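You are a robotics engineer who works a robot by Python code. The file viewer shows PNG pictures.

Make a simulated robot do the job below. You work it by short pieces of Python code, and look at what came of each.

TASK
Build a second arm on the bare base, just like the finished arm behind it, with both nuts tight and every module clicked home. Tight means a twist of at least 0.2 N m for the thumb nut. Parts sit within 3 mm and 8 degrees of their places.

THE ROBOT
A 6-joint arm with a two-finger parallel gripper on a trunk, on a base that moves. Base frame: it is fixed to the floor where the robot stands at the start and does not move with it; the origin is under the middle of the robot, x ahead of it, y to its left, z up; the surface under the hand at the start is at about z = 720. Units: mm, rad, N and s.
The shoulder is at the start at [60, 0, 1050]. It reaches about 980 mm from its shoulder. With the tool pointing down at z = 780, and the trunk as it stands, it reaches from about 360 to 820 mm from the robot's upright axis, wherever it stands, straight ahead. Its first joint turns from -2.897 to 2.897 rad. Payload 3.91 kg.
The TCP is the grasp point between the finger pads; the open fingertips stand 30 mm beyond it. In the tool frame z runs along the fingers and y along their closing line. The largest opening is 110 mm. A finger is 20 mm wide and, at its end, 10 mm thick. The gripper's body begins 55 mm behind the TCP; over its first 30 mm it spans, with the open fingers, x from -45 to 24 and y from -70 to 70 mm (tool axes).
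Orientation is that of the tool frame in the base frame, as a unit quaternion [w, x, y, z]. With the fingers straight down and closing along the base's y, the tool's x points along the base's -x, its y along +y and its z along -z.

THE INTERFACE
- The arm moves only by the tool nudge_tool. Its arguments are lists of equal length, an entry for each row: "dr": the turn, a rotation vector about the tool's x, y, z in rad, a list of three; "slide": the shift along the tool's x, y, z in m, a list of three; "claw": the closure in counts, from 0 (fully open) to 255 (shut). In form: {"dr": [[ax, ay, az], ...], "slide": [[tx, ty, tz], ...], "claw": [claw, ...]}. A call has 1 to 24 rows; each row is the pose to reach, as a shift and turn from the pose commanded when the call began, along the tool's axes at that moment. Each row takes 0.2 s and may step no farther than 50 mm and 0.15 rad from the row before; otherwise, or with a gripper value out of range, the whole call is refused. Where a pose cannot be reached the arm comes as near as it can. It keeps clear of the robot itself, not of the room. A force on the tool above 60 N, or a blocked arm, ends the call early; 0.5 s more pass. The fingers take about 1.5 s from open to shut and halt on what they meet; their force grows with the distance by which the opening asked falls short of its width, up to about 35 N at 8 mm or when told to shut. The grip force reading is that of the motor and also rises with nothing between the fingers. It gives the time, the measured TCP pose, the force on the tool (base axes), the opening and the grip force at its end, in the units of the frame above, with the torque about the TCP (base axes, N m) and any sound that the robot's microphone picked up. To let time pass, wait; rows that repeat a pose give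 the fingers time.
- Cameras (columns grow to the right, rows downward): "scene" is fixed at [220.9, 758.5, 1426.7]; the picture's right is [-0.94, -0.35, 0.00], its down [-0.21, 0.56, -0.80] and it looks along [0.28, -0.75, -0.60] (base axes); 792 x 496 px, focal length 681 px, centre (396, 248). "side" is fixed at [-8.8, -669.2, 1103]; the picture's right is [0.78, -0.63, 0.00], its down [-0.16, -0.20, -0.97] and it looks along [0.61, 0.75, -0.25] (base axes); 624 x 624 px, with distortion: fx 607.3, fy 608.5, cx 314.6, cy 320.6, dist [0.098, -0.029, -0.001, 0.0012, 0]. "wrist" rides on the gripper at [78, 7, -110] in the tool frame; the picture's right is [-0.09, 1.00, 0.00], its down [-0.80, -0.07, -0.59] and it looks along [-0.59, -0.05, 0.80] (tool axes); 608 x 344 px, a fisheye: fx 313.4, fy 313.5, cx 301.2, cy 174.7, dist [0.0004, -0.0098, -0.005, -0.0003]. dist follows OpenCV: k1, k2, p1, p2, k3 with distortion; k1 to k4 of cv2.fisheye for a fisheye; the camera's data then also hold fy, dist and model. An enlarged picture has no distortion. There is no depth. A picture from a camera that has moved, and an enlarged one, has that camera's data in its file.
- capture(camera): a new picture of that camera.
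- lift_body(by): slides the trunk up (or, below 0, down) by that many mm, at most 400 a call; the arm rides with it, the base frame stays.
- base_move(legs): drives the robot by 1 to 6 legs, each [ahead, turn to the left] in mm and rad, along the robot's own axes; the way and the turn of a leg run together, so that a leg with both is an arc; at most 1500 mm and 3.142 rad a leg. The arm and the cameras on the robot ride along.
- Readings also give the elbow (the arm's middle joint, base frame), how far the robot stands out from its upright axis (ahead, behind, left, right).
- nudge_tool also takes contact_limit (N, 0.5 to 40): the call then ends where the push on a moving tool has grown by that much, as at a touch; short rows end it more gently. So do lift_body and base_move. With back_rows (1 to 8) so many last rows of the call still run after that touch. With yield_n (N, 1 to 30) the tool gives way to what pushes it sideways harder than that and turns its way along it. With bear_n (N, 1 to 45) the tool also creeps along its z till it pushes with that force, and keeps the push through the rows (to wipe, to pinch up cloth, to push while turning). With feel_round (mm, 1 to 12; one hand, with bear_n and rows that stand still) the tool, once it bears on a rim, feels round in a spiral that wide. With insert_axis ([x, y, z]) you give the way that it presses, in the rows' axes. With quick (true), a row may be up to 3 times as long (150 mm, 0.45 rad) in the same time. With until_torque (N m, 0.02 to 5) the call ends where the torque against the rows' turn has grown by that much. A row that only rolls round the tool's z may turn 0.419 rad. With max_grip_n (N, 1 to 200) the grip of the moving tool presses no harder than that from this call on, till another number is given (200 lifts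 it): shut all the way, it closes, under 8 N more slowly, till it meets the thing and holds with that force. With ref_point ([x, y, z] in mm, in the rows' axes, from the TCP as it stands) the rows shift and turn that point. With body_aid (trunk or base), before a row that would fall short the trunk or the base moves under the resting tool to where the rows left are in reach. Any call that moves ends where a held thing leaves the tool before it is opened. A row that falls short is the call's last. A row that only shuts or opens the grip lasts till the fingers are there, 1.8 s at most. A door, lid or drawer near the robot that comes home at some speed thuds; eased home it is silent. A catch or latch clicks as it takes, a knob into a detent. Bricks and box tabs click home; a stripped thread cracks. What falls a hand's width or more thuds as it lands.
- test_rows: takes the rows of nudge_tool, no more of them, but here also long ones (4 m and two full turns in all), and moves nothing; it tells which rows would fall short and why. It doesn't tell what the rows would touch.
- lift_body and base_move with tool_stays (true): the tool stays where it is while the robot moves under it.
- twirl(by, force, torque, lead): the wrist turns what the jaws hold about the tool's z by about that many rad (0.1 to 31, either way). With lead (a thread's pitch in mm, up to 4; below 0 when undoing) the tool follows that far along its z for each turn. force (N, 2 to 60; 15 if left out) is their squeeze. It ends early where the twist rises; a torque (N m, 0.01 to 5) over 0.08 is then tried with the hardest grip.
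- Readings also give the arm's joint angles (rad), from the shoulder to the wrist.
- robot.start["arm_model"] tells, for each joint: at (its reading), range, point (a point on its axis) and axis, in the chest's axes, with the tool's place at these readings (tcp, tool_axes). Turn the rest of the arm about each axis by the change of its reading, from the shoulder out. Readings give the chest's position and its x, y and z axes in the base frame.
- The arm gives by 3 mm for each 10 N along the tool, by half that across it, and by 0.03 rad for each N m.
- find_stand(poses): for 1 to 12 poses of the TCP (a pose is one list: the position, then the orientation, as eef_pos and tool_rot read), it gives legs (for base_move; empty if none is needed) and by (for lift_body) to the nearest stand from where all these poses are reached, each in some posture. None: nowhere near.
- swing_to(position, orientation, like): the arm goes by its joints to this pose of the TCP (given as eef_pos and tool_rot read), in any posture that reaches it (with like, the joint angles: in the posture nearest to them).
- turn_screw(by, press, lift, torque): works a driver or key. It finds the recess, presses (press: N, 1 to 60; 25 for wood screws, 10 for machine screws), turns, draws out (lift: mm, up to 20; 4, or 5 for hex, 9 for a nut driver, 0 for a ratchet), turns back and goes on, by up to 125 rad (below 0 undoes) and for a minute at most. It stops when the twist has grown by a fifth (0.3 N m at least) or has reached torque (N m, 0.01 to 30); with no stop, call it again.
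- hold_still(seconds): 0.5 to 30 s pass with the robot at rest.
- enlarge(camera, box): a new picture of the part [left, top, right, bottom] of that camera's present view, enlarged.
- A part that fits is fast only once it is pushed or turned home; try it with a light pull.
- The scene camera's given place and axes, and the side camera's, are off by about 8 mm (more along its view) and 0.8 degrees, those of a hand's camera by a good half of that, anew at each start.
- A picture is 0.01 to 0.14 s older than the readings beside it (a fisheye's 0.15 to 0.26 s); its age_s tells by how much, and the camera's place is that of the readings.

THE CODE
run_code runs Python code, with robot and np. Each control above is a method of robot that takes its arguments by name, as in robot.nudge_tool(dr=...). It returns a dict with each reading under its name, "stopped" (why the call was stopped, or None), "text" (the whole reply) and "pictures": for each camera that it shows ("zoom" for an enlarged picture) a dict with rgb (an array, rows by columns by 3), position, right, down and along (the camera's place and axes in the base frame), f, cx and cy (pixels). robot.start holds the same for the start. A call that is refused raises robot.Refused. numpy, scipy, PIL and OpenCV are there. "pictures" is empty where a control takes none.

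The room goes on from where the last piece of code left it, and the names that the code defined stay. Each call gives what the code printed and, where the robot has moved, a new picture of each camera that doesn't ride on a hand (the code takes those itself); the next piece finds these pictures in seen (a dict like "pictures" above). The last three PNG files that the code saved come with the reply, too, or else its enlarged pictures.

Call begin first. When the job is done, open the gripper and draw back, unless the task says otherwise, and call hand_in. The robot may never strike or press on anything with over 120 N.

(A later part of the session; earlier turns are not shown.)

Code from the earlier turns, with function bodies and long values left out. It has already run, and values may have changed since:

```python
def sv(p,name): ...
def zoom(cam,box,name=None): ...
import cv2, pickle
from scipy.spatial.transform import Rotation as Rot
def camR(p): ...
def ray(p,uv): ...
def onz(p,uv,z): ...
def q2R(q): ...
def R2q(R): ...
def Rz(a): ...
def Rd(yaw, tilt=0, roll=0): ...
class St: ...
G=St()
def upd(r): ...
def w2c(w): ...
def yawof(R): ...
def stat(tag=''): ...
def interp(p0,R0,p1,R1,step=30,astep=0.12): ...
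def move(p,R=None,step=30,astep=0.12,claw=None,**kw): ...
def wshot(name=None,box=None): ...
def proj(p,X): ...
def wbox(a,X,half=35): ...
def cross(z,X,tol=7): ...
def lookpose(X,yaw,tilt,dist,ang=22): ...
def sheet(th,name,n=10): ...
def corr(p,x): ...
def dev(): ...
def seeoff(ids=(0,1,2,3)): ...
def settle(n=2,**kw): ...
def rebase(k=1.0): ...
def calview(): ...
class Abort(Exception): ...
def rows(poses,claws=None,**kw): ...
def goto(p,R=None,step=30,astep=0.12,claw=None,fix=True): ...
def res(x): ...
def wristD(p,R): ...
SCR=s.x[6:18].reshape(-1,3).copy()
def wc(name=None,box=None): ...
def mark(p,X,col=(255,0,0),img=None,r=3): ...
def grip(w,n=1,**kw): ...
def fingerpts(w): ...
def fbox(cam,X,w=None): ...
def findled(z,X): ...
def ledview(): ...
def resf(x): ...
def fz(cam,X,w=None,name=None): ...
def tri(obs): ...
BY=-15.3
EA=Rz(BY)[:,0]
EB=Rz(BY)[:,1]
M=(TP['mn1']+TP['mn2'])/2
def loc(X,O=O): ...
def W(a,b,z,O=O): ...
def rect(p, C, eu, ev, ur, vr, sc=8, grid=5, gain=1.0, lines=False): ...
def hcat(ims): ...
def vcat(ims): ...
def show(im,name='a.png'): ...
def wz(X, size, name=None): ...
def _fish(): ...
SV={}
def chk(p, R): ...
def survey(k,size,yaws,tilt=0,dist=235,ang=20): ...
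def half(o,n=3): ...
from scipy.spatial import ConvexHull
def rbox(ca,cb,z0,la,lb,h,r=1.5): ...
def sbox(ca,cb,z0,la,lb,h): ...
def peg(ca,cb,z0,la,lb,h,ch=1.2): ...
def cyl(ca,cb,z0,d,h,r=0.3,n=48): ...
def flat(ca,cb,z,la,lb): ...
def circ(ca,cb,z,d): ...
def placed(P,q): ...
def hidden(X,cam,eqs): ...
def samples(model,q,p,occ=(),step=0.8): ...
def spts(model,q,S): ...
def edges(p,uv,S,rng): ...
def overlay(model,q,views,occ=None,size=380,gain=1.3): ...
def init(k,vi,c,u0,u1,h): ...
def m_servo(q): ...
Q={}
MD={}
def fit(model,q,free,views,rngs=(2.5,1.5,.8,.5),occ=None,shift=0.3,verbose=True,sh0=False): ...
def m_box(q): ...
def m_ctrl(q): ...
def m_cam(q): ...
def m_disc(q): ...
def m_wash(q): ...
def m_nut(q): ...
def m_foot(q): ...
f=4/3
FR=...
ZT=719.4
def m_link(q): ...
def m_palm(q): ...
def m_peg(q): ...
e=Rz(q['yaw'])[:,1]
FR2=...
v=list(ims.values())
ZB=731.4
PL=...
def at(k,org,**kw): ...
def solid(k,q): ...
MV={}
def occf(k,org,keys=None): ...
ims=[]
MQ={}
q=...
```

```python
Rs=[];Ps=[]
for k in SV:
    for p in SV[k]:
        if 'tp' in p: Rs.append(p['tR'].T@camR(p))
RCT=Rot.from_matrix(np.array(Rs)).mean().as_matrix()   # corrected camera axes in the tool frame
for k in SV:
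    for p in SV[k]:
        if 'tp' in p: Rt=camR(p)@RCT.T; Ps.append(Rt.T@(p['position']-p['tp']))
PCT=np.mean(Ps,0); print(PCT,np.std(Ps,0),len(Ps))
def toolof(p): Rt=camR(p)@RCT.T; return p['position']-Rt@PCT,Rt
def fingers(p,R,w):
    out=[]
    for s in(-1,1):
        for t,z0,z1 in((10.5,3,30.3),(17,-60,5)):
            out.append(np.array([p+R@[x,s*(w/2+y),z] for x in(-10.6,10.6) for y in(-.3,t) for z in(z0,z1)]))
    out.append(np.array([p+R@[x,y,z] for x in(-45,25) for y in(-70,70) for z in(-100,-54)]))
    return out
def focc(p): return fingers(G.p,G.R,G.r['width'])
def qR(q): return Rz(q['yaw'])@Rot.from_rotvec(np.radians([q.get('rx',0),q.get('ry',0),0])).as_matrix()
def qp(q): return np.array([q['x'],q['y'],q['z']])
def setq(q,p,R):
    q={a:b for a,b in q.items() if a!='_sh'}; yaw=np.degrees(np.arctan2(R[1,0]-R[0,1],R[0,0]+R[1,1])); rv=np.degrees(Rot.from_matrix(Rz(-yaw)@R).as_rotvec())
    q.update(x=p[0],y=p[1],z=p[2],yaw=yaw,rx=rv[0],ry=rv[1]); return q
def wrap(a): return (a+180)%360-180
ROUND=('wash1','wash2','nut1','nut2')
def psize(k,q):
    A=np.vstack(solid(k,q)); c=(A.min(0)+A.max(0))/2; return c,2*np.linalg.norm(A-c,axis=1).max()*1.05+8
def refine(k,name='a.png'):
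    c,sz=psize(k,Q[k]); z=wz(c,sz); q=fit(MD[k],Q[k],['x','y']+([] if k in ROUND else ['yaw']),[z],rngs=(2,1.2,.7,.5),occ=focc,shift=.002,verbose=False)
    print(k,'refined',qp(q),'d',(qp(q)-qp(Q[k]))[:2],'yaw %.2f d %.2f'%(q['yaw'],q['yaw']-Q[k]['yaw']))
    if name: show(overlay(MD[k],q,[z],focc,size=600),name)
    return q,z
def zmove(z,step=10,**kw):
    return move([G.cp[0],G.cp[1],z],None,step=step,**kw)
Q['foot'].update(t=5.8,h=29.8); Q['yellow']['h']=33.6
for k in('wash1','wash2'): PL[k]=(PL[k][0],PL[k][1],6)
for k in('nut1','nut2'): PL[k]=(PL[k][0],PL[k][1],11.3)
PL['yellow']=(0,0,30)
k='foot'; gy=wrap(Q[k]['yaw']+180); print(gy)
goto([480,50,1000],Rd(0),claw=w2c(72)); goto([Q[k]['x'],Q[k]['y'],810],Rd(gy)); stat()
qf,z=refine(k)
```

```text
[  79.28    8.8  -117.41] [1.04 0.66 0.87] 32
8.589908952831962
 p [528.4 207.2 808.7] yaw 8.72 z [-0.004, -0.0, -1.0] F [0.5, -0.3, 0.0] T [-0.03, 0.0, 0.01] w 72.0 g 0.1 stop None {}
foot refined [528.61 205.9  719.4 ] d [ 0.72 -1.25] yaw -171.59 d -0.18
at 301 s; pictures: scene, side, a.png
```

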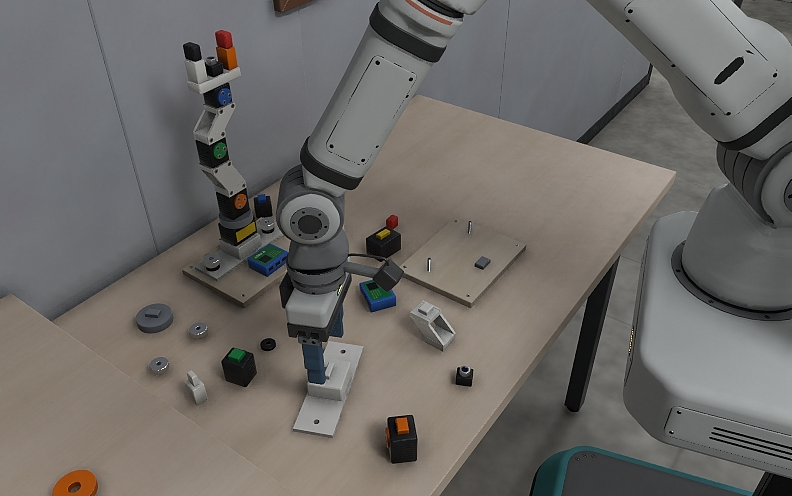

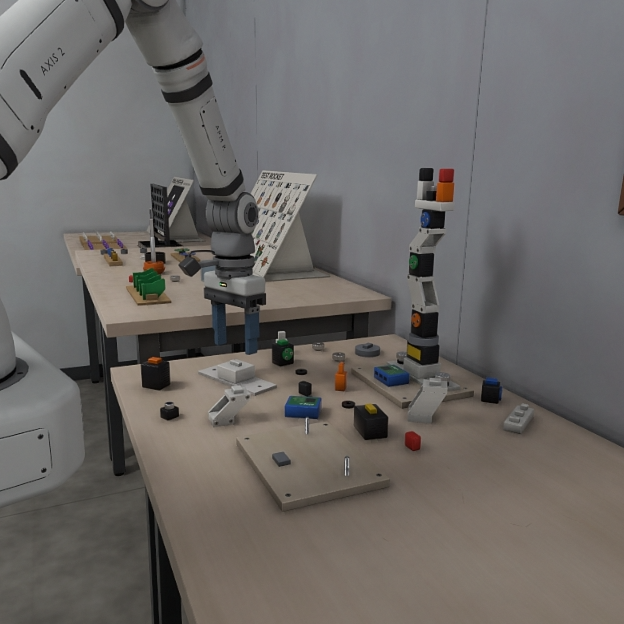

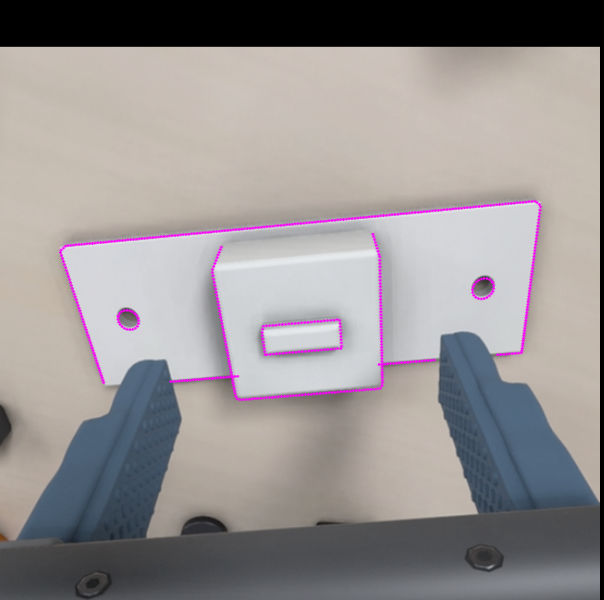

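```python
A=[]
for k in SV:
    for p in SV[k]:
        if 'tp' in p: A.append(np.r_[p['tR'].T@(p['position']-p['tp']),Rot.from_matrix(RCT.T@p['tR'].T@camR(p)).as_rotvec()*1000,np.array(p['position'])-p['tp']-p['tR']@PCT,yawof(p['tR'])]); 
A=np.array(A); print(A); print(A.std(0))
```

```text
[[  78.43    8.86 -117.16    2.54   -0.88   -0.94    0.71    0.49   -0.24   30.02]
 [  80.81    9.62 -116.81    0.05    0.34    0.74   -0.06    1.73   -0.6   -60.  ]
 [  78.97    9.29 -118.04   -1.37   -0.32    0.42   -0.02    0.59    0.63   35.02]
 [  80.1     8.54 -116.98    0.03    0.1     1.12   -0.68    0.52   -0.43  -54.92]
 [  78.94    8.33 -117.43   -1.9    -0.27    0.08    0.49   -0.32    0.02   20.15]
 [  82.24    7.37 -119.32   -2.68   -0.02   -4.33   -2.35    2.3     1.9   -70.21]
 [  79.76    9.17 -117.04    2.06   -1.51    0.09   -0.48    0.37   -0.37   -0.11]
 [  81.36    8.51 -116.98    0.33    2.15    2.1    -0.29    2.08   -0.43  -90.16]
 [  79.66    8.03 -116.72   -1.05    2.03    2.75   -0.62   -0.6    -0.68  -19.81]
 [  79.41    8.84 -117.3    -1.88   -0.76    1.48   -0.08   -0.11   -0.1    70.21]
 [  80.6     7.96 -116.7     1.66   -0.2     1.13   -1.44   -0.61   -0.71   -9.76]
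 [  79.82    8.8  -116.25   -1.48   -2.55    0.91    0.1     0.53   -1.16 -100.14]
 [  79.02    8.41 -117.96   -2.09   -1.25   -1.39   -0.43   -0.19    0.55  -99.65]
 [  80.07    8.64 -115.81   -0.32    1.71    2.72   -0.8    -0.03   -1.6    -9.87]
 [  78.71    8.73 -119.35    3.82    1.18    2.38    0.85   -0.3     1.82  -14.97]
 [  79.28    9.75 -117.58   -1.5    -1.1    -1.3    -0.28    0.91    0.18   19.76]
 [  78.23    9.22 -116.6     0.2     2.11   -0.17    0.97    0.59   -0.82    9.87]
 [  79.9     7.53 -116.92    1.15   -1.39   -0.82   -1.36    0.38   -0.49  -80.18]
 [  78.73    8.71 -117.     -1.36   -0.03   -2.27    0.56    0.     -0.4     9.98]
 [  77.34    9.13 -117.35   -2.55   -1.34   -4.85    0.86    1.77   -0.06   54.67]
 [  77.75    9.06 -117.      0.92   -0.91   -0.98    1.53    0.25   -0.4    -0.11]
 [  78.49    9.   -116.8     1.23    1.76    2.08    0.75    0.34   -0.61    9.98]
 [  78.52   10.09 -118.15   -0.12   -0.78   -3.24    0.27    1.46    0.75   20.17]
 [  80.22    8.46 -116.94   -1.42    2.03    0.99   -0.77    0.64   -0.47  -59.9 ]
 [  79.48    9.2  -119.81    1.25    0.56   -0.38   -0.12    0.38    2.41   19.83]
 [  79.02    8.81 -118.01    0.23   -0.1    -0.58    0.31    0.09    0.57   14.83]
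 [  79.12    9.23 -117.31    1.39   -0.37    4.28    0.03    0.45   -0.13   15.03]
 [  77.89    9.27 -117.54   -0.42   -2.75   -1.16    1.46    0.09    0.13  -14.95]
 [  78.52    9.42 -116.77    0.7     1.82    0.81    0.36    0.92   -0.64   29.8 ]
 [  79.94    9.88 -117.      0.85   -0.52   -0.1    -0.36    1.21   -0.41  -14.82]
 [  78.3     7.34 -118.25   -0.47    0.25   -0.42    1.63   -0.64    0.86   34.55]
 [  78.45    8.5  -118.19    2.26    1.02   -1.13    0.84    0.3     0.78   39.62]]
[ 1.05  0.66  0.87  1.57  1.32  1.96  0.87  0.74  0.86 44.97]
at 301 s; pictures: none, as the robot has not moved
```

```python
def focc(p):
    tp,tR=toolof(p) if 'tp' in p else (G.p,G.R)
    return fingers(tp,tR,G.r['width'])
def rebase_pic(z): G.cp,G.cR=toolof(z)
def goto(p,R=None,step=30,astep=0.12,claw=None,fix=True):
    p=np.array(p,float); R=G.cR.copy() if R is None else R
    r=move(p,R,step,astep,claw)
    if r['stopped']: raise Abort(r['text'])
    if fix:
        e=np.linalg.norm(G.p-p); ea=np.linalg.norm(Rot.from_matrix(G.R@R.T).as_rotvec())
        if e>2.5 or ea>0.009:
            rebase(0.7); r=rows([(p,R)]*2)
    return settle(2)
def say(r):
    keep=[l for l in r['text'].split('\n') if not l.startswith(('elbow','trunk','robot x','stands','chest','joints allow','joint angles','tool_rot'))]; print(' | '.join(keep))
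H=St()
def inhand(k,name='b.png',tilt=False):
    z0,R0=toolof(wc(None,[280,100,340,160])); q=setq(Q[k],z0+R0@H.p,R0@H.R); c,sz=psize(k,q); z=wz(c,sz); tp,tR=toolof(z)
    q0=setq(Q[k],tp+tR@H.p,tR@H.R)
    q=fit(MD[k],q0,['x','y']+([] if k in ROUND else ['yaw'])+(['rx','ry'] if tilt else []),[z],rngs=(2,1.2,.7,.5),occ=focc,shift=.002,verbose=False)
    H.p=tR.T@(qp(q)-tp); H.R=tR.T@qR(q); print('in hand',H.p,'moved',(qp(q)-qp(q0))[:2],'dyaw %.2f'%wrap(q['yaw']-q0['yaw']),'tilt %.2f %.2f'%(q['rx'],q['ry']))
    if name: show(overlay(MD[k],q,[z],focc,size=600),name)
    return q,z
def pick(k,gy,tip,off=(0,0),lift=60,tilt=0,gripn=200,name='b.png'):
    # tip: height of the fingertips over the part's underside; hand is already above the part and open
    q,z=refine(k,None); rebase_pic(z); R=Rd(gy+wrap(q['yaw']-Q[k]['yaw']),tilt)
    X=qp(q)+Rz(q['yaw'])@[off[0],off[1],tip]-30*R[:,2]
    top=X-R[:,2]*((G.cp[2]-X[2])/-R[2,2]); move(top,R); mid=X-R[:,2]*14; r=move(mid,R,step=10)
    if r['stopped']: raise Abort(r['text'])
    r=move(X,R,step=4,contact_limit=6)
    if r['stopped']: raise Abort(r['text'])
    settle(); q2,z=refine(k,None); tp,tR=toolof(z); print('part in tool',tR.T@(qp(q2)-tp))
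    H.k=k; H.p=tR.T@(qp(q2)-tp); H.R=tR.T@qR(q2)
    r=rows([(G.cp,G.cR)],[255],max_grip_n=gripn); r=settle(2); say(r)
    if tilt==0 and k not in ROUND: H.p[1]=-(H.R@np.array([off[0],off[1],0]))[1]
    r=move(G.cp+[0,0,6],step=2); r=move(G.cp+[0,0,lift-6],step=12); r=settle(3); say(r)
    return inhand(k,name)
q,z=pick('foot',gy,9)
```

```text
foot refined [528.61 205.91 719.4 ] d [ 0.72 -1.25] yaw -171.58 d -0.17
foot refined [529.13 206.66 719.4 ] d [ 1.24 -0.5 ] yaw -171.53 d -0.12
part in tool [ 1.05 -0.68 38.27]
clock: 306.3 | eef_pos: [527.7, 206.9, 759.8] | force: [0.0, 0.5, -0.1] | mean force: [-0.54, -0.08, 1.08] | wrist_torque: [0.13, -0.04, 0.03] | width: 49.2 | grip_force: 34.6
clock: 309.3 | eef_pos: [527.7, 206.8, 817.9] | force: [0.2, 0.0, -0.6] | mean force: [0.17, 0.08, -0.91] | wrist_torque: [0.02, 0.01, -0.01] | width: 49.2 | grip_force: 34.6
in hand [ 0.48  0.93 38.28] moved [0.43 1.  ] dyaw 0.37 tilt 0.03 -0.10
at 309 s; pictures: scene, side, b.png
```

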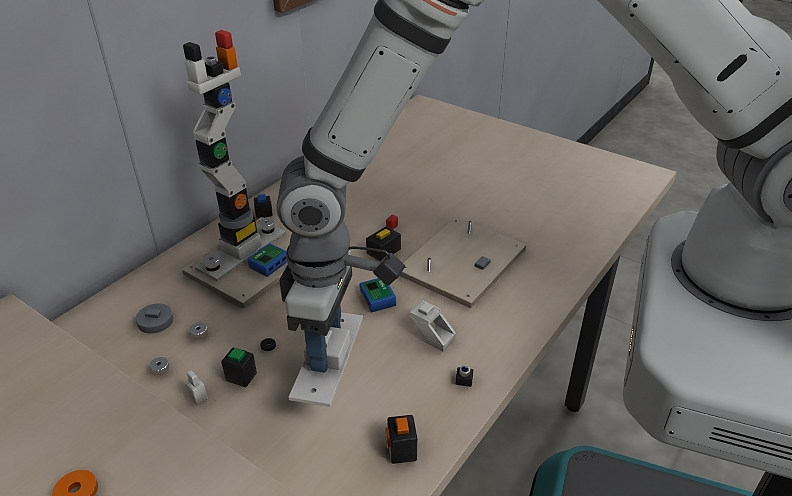

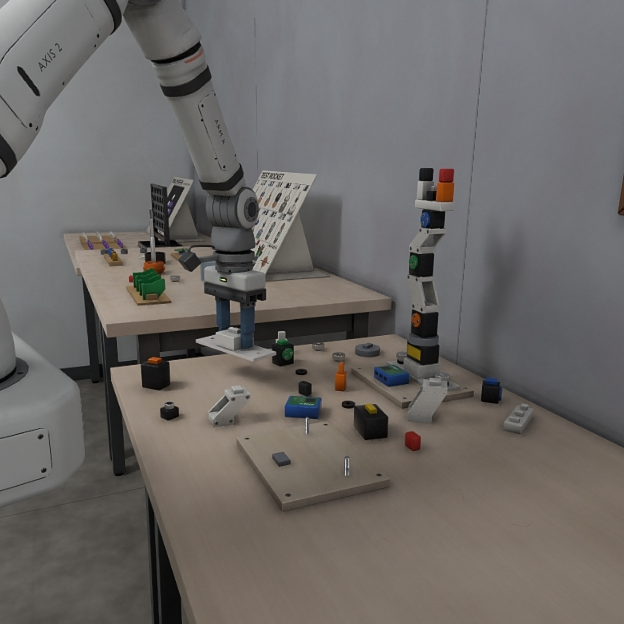

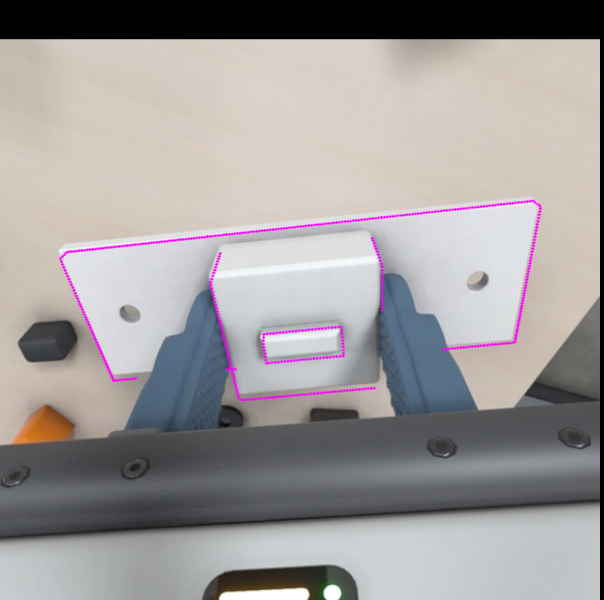

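```python
def hulleq(P):
    c=P.mean(0); e=ConvexHull(P-c,qhull_options='QJ').equations; _,i=np.unique(np.c_[e[:,:3].round(2),e[:,3].round(1)],axis=0,return_index=True); e=e[i].copy(); e[:,3]-=e[:,:3]@c; return e
def samples(model,q,p,occ=(),step=0.8):
    pcs=[placed(P,q) for P in model(q)]; out=[]
    eqs=[hulleq(P) for P in pcs+list(occ)]
    for k,P in enumerate(pcs):
        uv=proj(p,P); hv=ConvexHull(uv).vertices; s=p['f']/((P.mean(0)-p['position'])@p['along']); acc=0
        for i,j in zip(hv,np.roll(hv,-1)):
            L=np.linalg.norm(uv[j]-uv[i])/s
            if L<1e-6: continue
            tg=(uv[j]-uv[i])/L/s; n=np.array([tg[1],-tg[0]])
            ts=np.arange(acc,L,step); acc=(acc-L)%step
            if not len(ts): continue
            t=ts/L; X=P[i]+t[:,None]*(P[j]-P[i]); ok=np.ones(len(t),bool)
            for m,e in enumerate(eqs):
                if m!=k: ok&=~hidden(X,p['position'],e)
            out+=[(k,i,j,tt,n[0],n[1],s) for tt in t[ok]]
    return np.array(out)
def toolfor(Xp,Rp):
    R=Rp@H.R.T; return np.array(Xp)-R@H.p,R
def held(tp,tR): return setq(Q[H.k],tp+tR@H.p,tR@H.R)
FY=BY+180
goto([528,207,860]); p,R=toolfor(W(0,0,800),Rz(FY)); goto([p[0],p[1],860],R); goto(p,R); stat()
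tp,tR=toolof(wc(None,[280,100,340,160])); q=held(tp,tR)
V=[wz(qp(q)+qR(q)@[0,s*58,5],60) for s in(-1,1)]+[wz(qp(q)+qR(q)@[0,0,20],85)]
q=fit(m_foot,q,['x','y','yaw','z'],V,rngs=(2,1.2,.7,.5),occ=focc,shift=.002); H.p=tR.T@(qp(q)-tp); H.R=tR.T@qR(q); print(H.p)
def ov2(model,q,views,occ=None):
    ims=[]
    for p in views:
        S=samples(model,q,p,occ(p) if occ else (),step=1.0); im=p['rgb'].copy()
        for u,v in np.atleast_2d(proj(p,spts(model,q,S))): cv2.circle(im,(int(u*16),int(v*16)),14,(255,0,255),-1,cv2.LINE_AA,4)
        ims.append(im)
    return ims
show(hcat(ov2(m_foot,q,V,focc)),'a.png'); wc('b.png',[150,0,450,200])
```

```text
p [ 462.1 -121.6  838.4] yaw -15.87 z [0.007, 0.007, -1.0] F [0.0, -0.7, -1.3] T [-0.01, -0.02, -0.02] w 49.2 g 34.5 stop None {}
{'x': 461.5, 'y': -120.16, 'yaw': 164.38, 'z': 799.17} inl 0.25 sh [[0.0, 0.0], [0.0, -0.0], [-0.0, -0.0]]
[ 0.36  0.43 39.76]
at 316 s; pictures: scene, side, a.png, b.png
```

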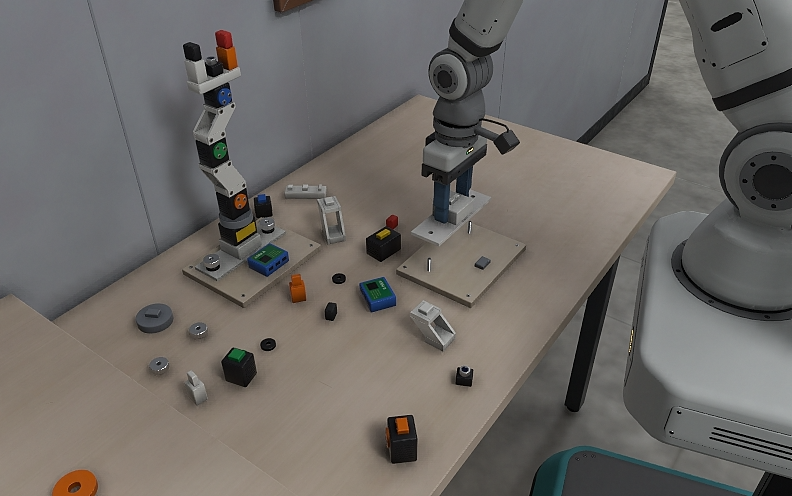

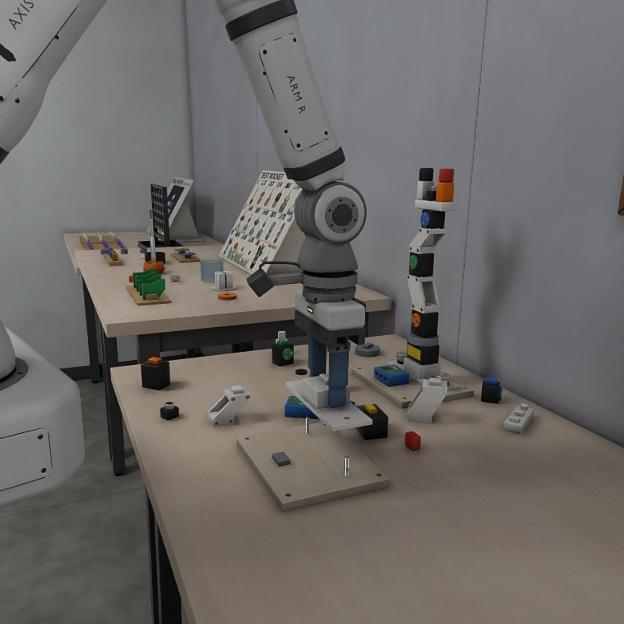

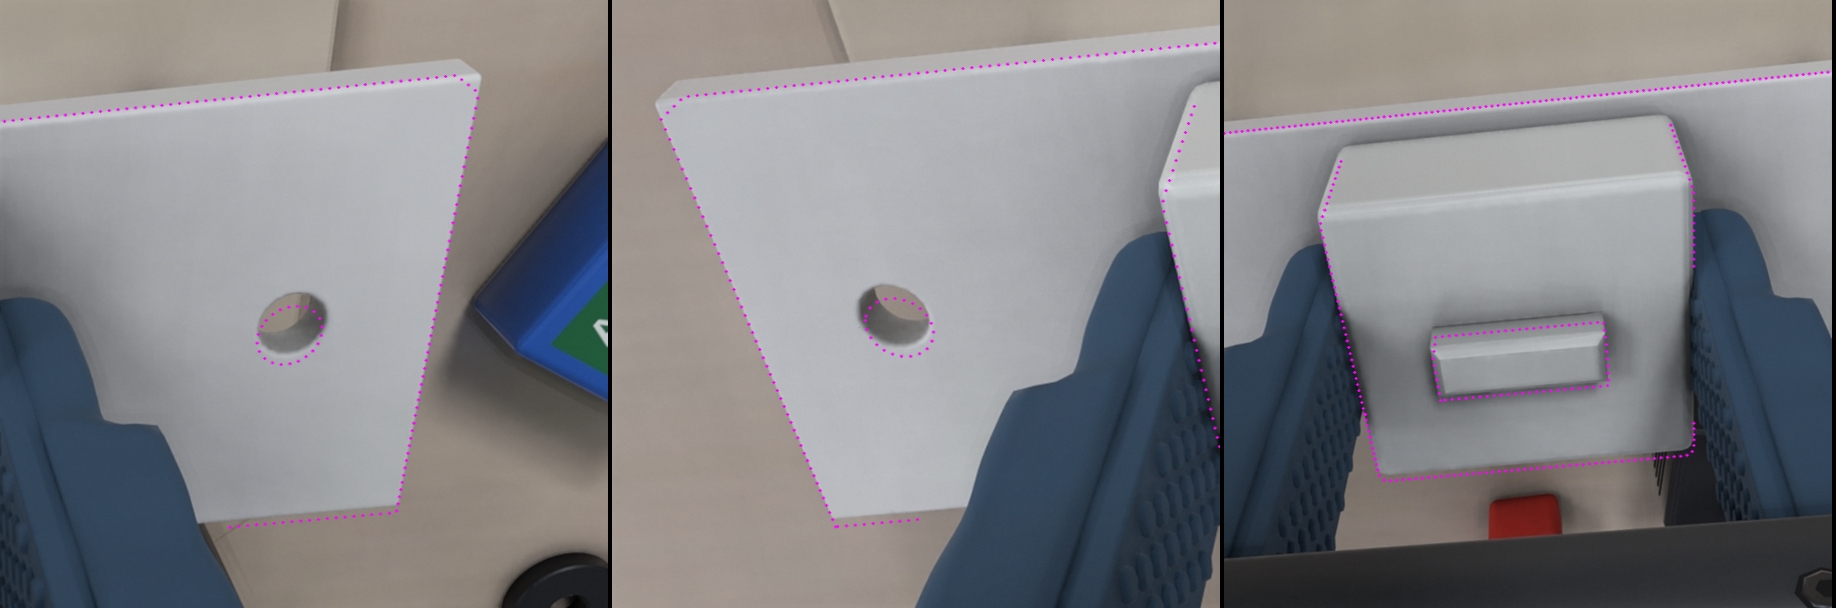

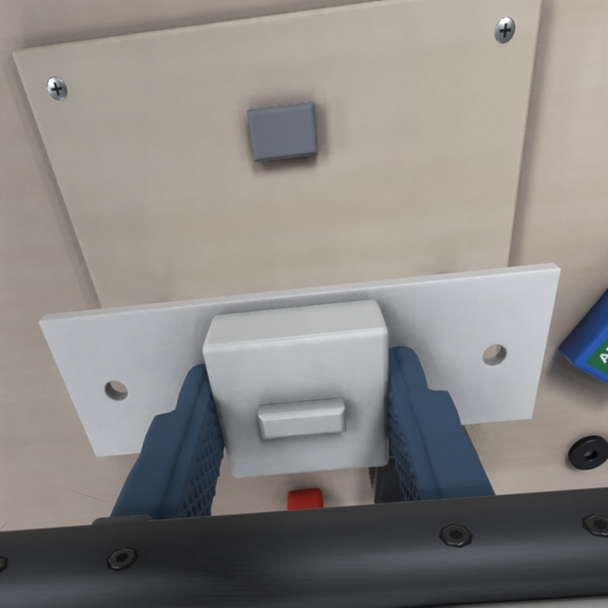

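```python
H.p=np.array([1.5,0.3,38.8])
p,R=toolfor(W(0,0,761),Rz(FY)); goto(p,R,step=10); stat()
def footlook():
    tp,tR=toolof(wc(None,[280,100,340,160])); q=held(tp,tR)
    V=[wz(qp(q)+qR(q)@[0,s*58,5],60) for s in(-1,1)]+[wz(qp(q)+qR(q)@[0,0,20],85)]
    qw=fit(m_foot,q,['x','y','yaw'],V,rngs=(1,.7,.5),occ=focc,shift=.002); print('in tool',tR.T@(qp(qw)-tp))
    F=[fz('side',qp(q),130),fz('scene',qp(q),140)]
    qf=fit(m_foot,qw,['x','y','z','yaw','rx','ry'],F,rngs=(1.5,1,.7,.5),occ=focc,shift=.002); print('fixed',loc(qp(qf)),wrap(qf['yaw']-FY))
    offs=[]
    for i in(0,1):
        z=wz(SCR[i],40); c=cross(z,SCR[i],4)
        if c is not None: offs.append(onz(z,c[1],SCR[i][2])-SCR[i])
    print('screw offsets',offs,'wrist',loc(qp(qw)-np.mean(offs,0)) if offs else None,wrap(qw['yaw']-FY))
    show(hcat(ov2(m_foot,qw,V,focc)),'a.png'); show(hcat(ov2(m_foot,qf,F,focc)),'b.png')
    return qw,qf
qw,qf=footlook()
```

```text
p [ 462.8 -120.2  800.1] yaw -15.17 z [0.011, 0.009, -1.0] F [0.9, 0.2, -0.9] T [0.02, 0.01, 0.01] w 49.2 g 34.9 stop None {}
{'x': 462.03, 'y': -117.91, 'yaw': 164.85} inl 0.28 sh [[-0.0, -0.0], [0.0, -0.0], [-0.0, 0.0]]
in tool [ 2.4  0.6 38.8]
{'x': 461.86, 'y': -118.64, 'z': 761.75, 'yaw': 164.91, 'rx': -0.02, 'ry': 0.82} inl 0.86 sh [[-0.0, 0.0], [-0.0, -0.0]]
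fixed [  0.31   0.87 761.75] 0.2130280360922825
screw offsets [] wrist None 0.14529999240093616
at 317 s; pictures: scene, side, a.png, b.png
```

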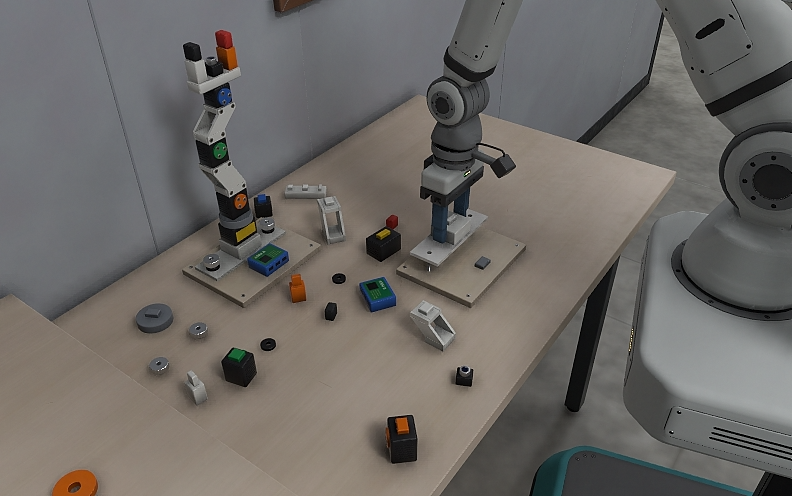

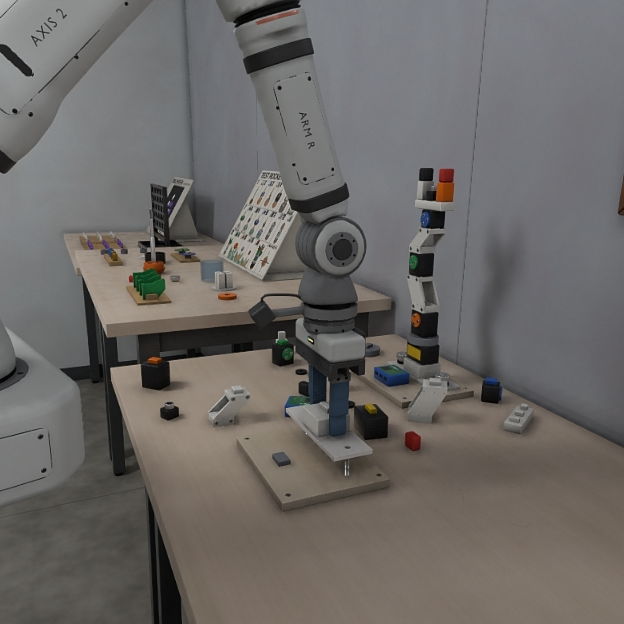

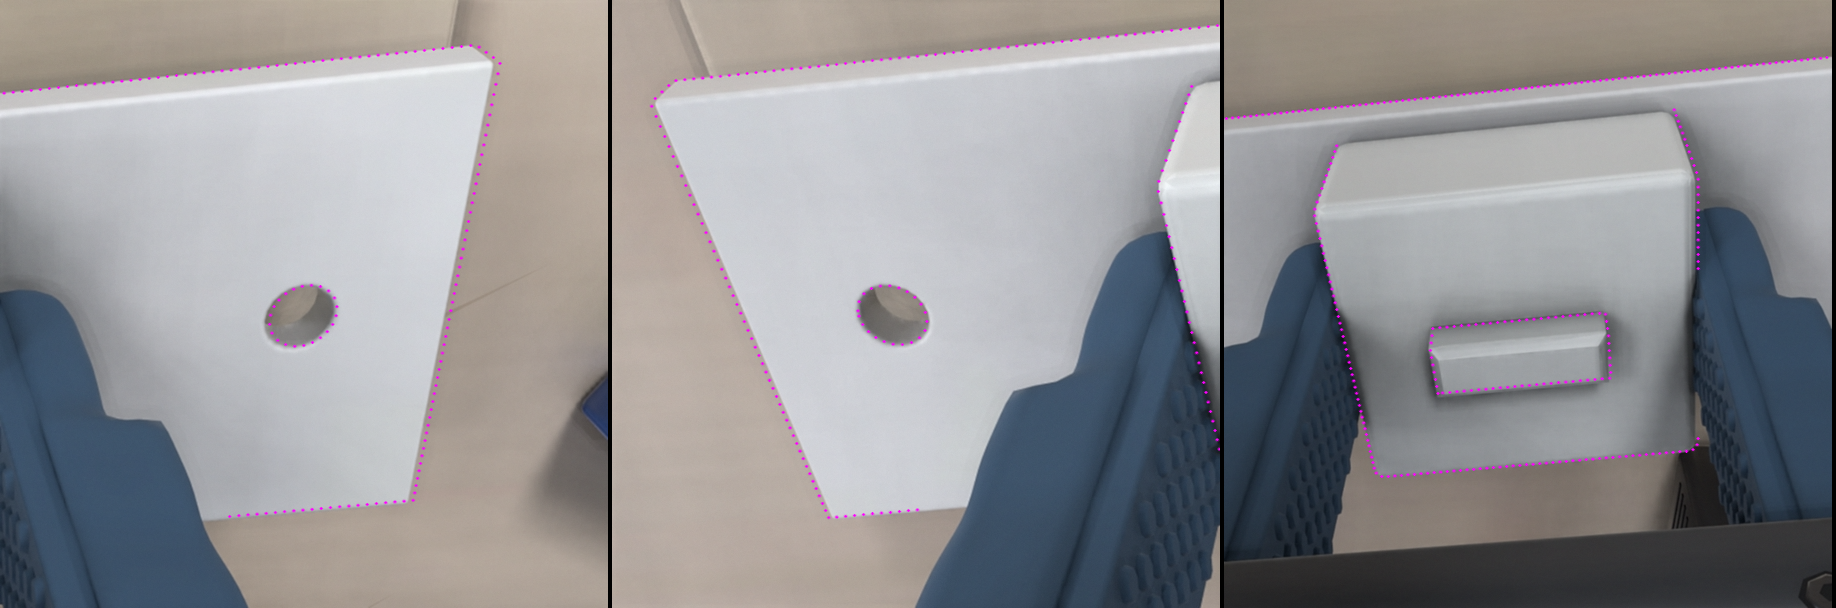

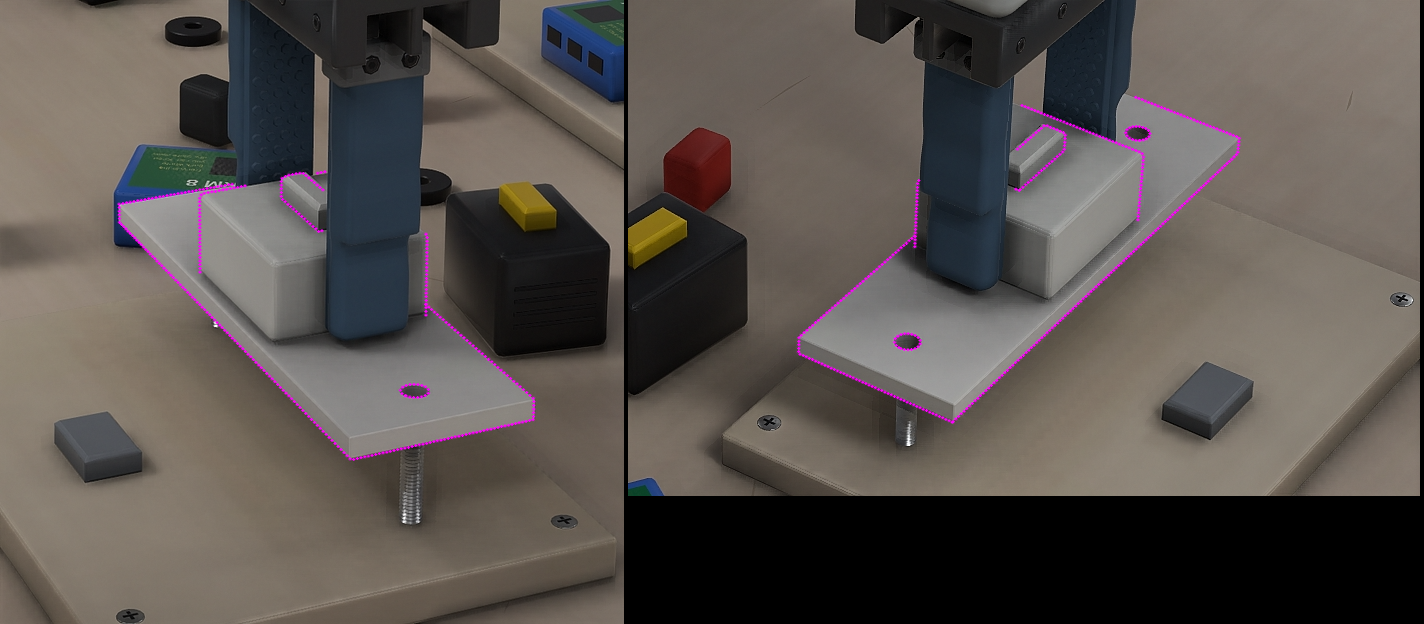

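```python
def correct(q,Xp,Rp,n=2,tiltk=1.0):
    # relative move that takes the part from its measured pose q to (Xp,Rp)
    rv=Rot.from_matrix(Rp@qR(q).T).as_rotvec()*[tiltk,tiltk,1]; dR=Rot.from_rotvec(rv).as_matrix()
    o=G.cR@H.p; p=G.cp+o+(np.array(Xp)-qp(q))-dR@o
    move(p,dR@G.cR,step=5); return settle(n)
def fixedfit(q,free='x y z yaw rx ry',name='b.png',rngs=(2,1.2,.7,.5),occ=None,w=(104,132)):
    k=H.k; c,sz=psize(k,q); F=[fz('side',c,w[0]),fz('scene',c,w[1])]; oc=(lambda p:focc(p)+list(occ)) if occ else focc
    qf=fit(MD[k],q,free.split(),F,rngs=rngs,occ=oc,shift=.002,verbose=False)
    print('fixed: off',loc(qp(qf))-[PL[k][0],PL[k][1],ZB+PL[k][2]],'yaw %.2f tilt %.2f %.2f'%(wrap(2*(qf['yaw']-BY))/2,qf.get('rx',0),qf.get('ry',0)))
    if name: show(overlay(MD[k],qf,F,oc,size=600),name)
    return qf
correct(qf,W(0,0,759),Rz(FY)); qf=fixedfit(setq(qf,W(0,0,759),Rz(FY)),w=(130,140)); stat()
```

```text
fixed: off [-0.18  0.44 27.71] yaw -0.27 tilt -0.15 0.06
 p [ 463.4 -120.4  798.2] yaw -15.74 z [-0.002, 0.012, -1.0] F [1.6, 0.5, -0.7] T [0.02, 0.05, -0.05] w 49.2 g 34.7 stop None {}
at 319 s; pictures: scene, side, b.png
```

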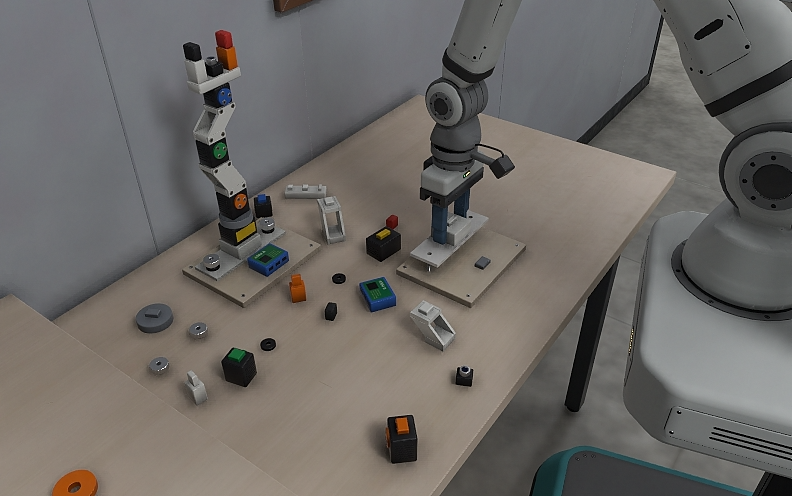

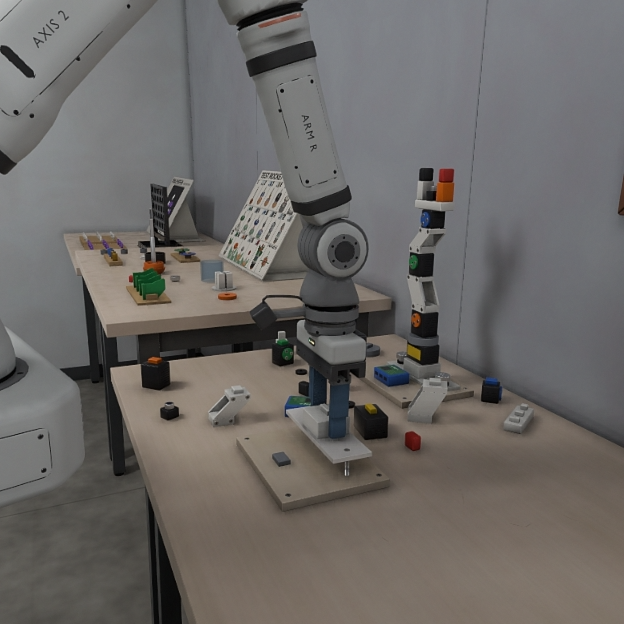

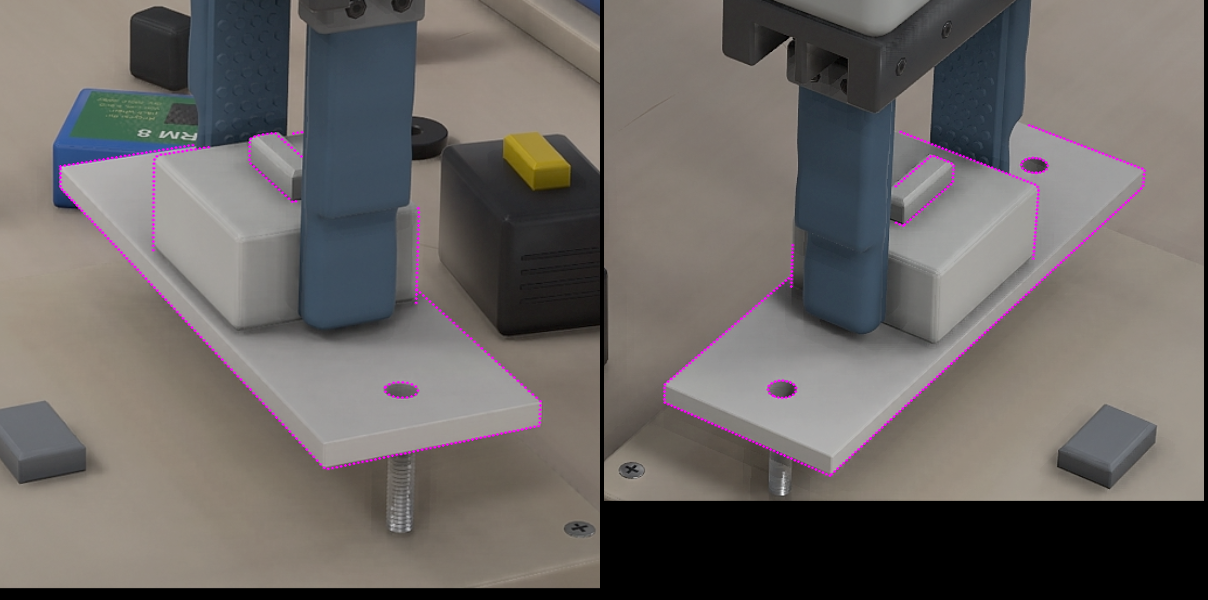

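```python
z0=G.p[2]
r=move(G.cp+[0.1,-0.3,-12],step=1.5,contact_limit=6); say(r)
if not r['stopped']:
    r=move(G.cp+[0,0,-19],step=1.5,contact_limit=6); say(r)
r=settle(3); say(r); print(G.p[2]-z0)
qf=fixedfit(setq(qf,qp(qf)+[0,0,G.p[2]-z0],qR(qf)),w=(130,140))
```

```text
clock: 320.8 | eef_pos: [464.3, -121.6, 785.5] | force: [1.3, -0.5, -0.5] | wrist_torque: [0.02, 0.01, 0.0] | width: 49.2 | grip_force: 35.2
STOP stopped in row 13: the force on the tool changed by as much as was asked; the commanded pose now lies on the row's line, as far along as the tool got
clock: 324.0 | eef_pos: [464.4, -121.4, 771.1] | force: [-0.5, 0.6, 1.8] | wrist_torque: [-0.09, -0.02, 0.02] | width: 49.2 | grip_force: 34.9 | stopped in row 13: the force on the tool changed by as much as was asked; the commanded pose now lies on the row's line, as far along as the tool got
clock: 324.6 | eef_pos: [464.4, -121.5, 771.1] | force: [-0.5, -0.2, 0.4] | mean force: [-0.6, 0.51, 0.75] | wrist_torque: [-0.05, 0.01, 0.05] | width: 49.2 | grip_force: 34.7
-27.100000000000023
fixed: off [ 0.54 -0.54  0.63] yaw -0.32 tilt 0.10 -0.05
at 325 s; pictures: scene, side, b.png
```

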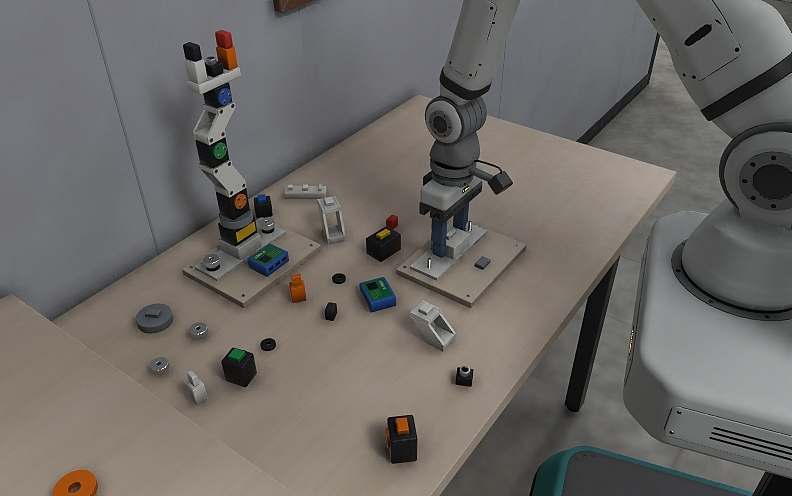

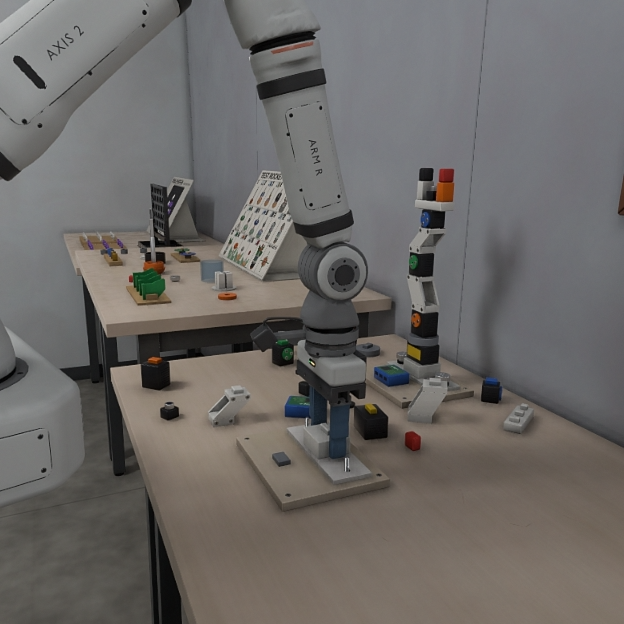

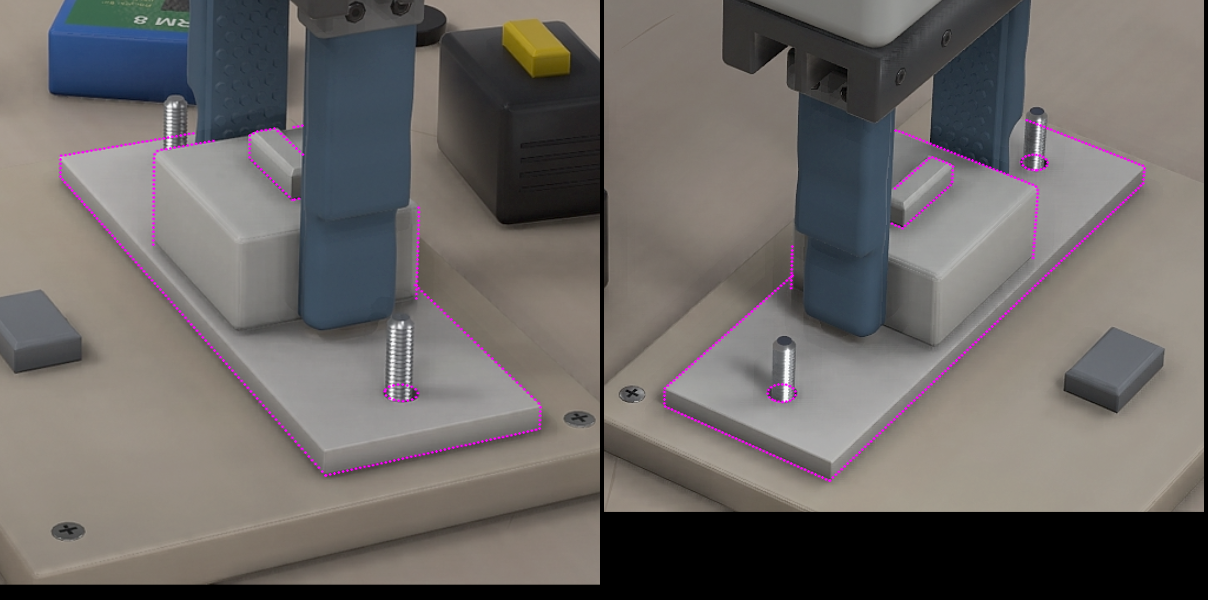

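```python
def rows(poses,claws=None,**kw):
    dr=[];sl=[]; p0=G.p.copy(); c0=G.cp.copy()
    for p,R in poses:
        dr.append(Rot.from_matrix(G.cR.T@R).as_rotvec().tolist()); sl.append((G.cR.T@(np.array(p)-G.cp)/1000).tolist())
    if claws is None: claws=[G.claw]*len(poses)
    r=robot.nudge_tool(dr=dr,slide=sl,claw=[int(c) for c in claws],**kw); upd(r); G.claw=claws[-1]
    if r['stopped'] or any(k in kw for k in('bear_n','yield_n','until_torque')): G.cp=G.p.copy(); G.cR=G.R.copy()
    else:
        G.cp=np.array(poses[-1][0],float); G.cR=poses[-1][1].copy()
        e=np.linalg.norm(G.p-G.cp); ea=np.linalg.norm(Rot.from_matrix(G.R@G.cR.T).as_rotvec())
        if 'out of reach' in r['text'] or e>G.emax or ea>0.07:
            rebase(); raise Abort('short %.1f %.3f\n'%(e,ea)+r['text'])
    return r
G.emax=12
move(G.cp-0.5*EA+0.5*EB+[0,0,-0.4],step=1); say(settle(3))
grip(62); say(G.r); move(G.cp+[0,0,20],step=5); goto(G.cp+[0,0,70])
goto([560,60,860],Rd(0),claw=w2c(40))
H.k='foot'; qf=fixedfit(qf,w=(130,140),free='x y z yaw')
BUILT={'foot':qf}
```

```text
clock: 325.9 | eef_pos: [462.9, -120.4, 769.9] | force: [1.2, -0.5, 1.0] | mean force: [-0.13, -0.24, 0.83] | wrist_torque: [-0.12, -0.01, 0.01] | width: 49.2 | grip_force: 34.9
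clock: 327.2 | eef_pos: [463.1, -121.3, 769.9] | force: [0.1, 0.9, -0.2] | mean force: [-0.44, -0.12, -0.4] | wrist_torque: [0.01, 0.01, 0.0] | width: 61.9 | grip_force: 0.0
fixed: off [0.15 0.08 0.33] yaw -0.32 tilt 0.10 -0.05
at 332 s; pictures: scene, side, b.png
```

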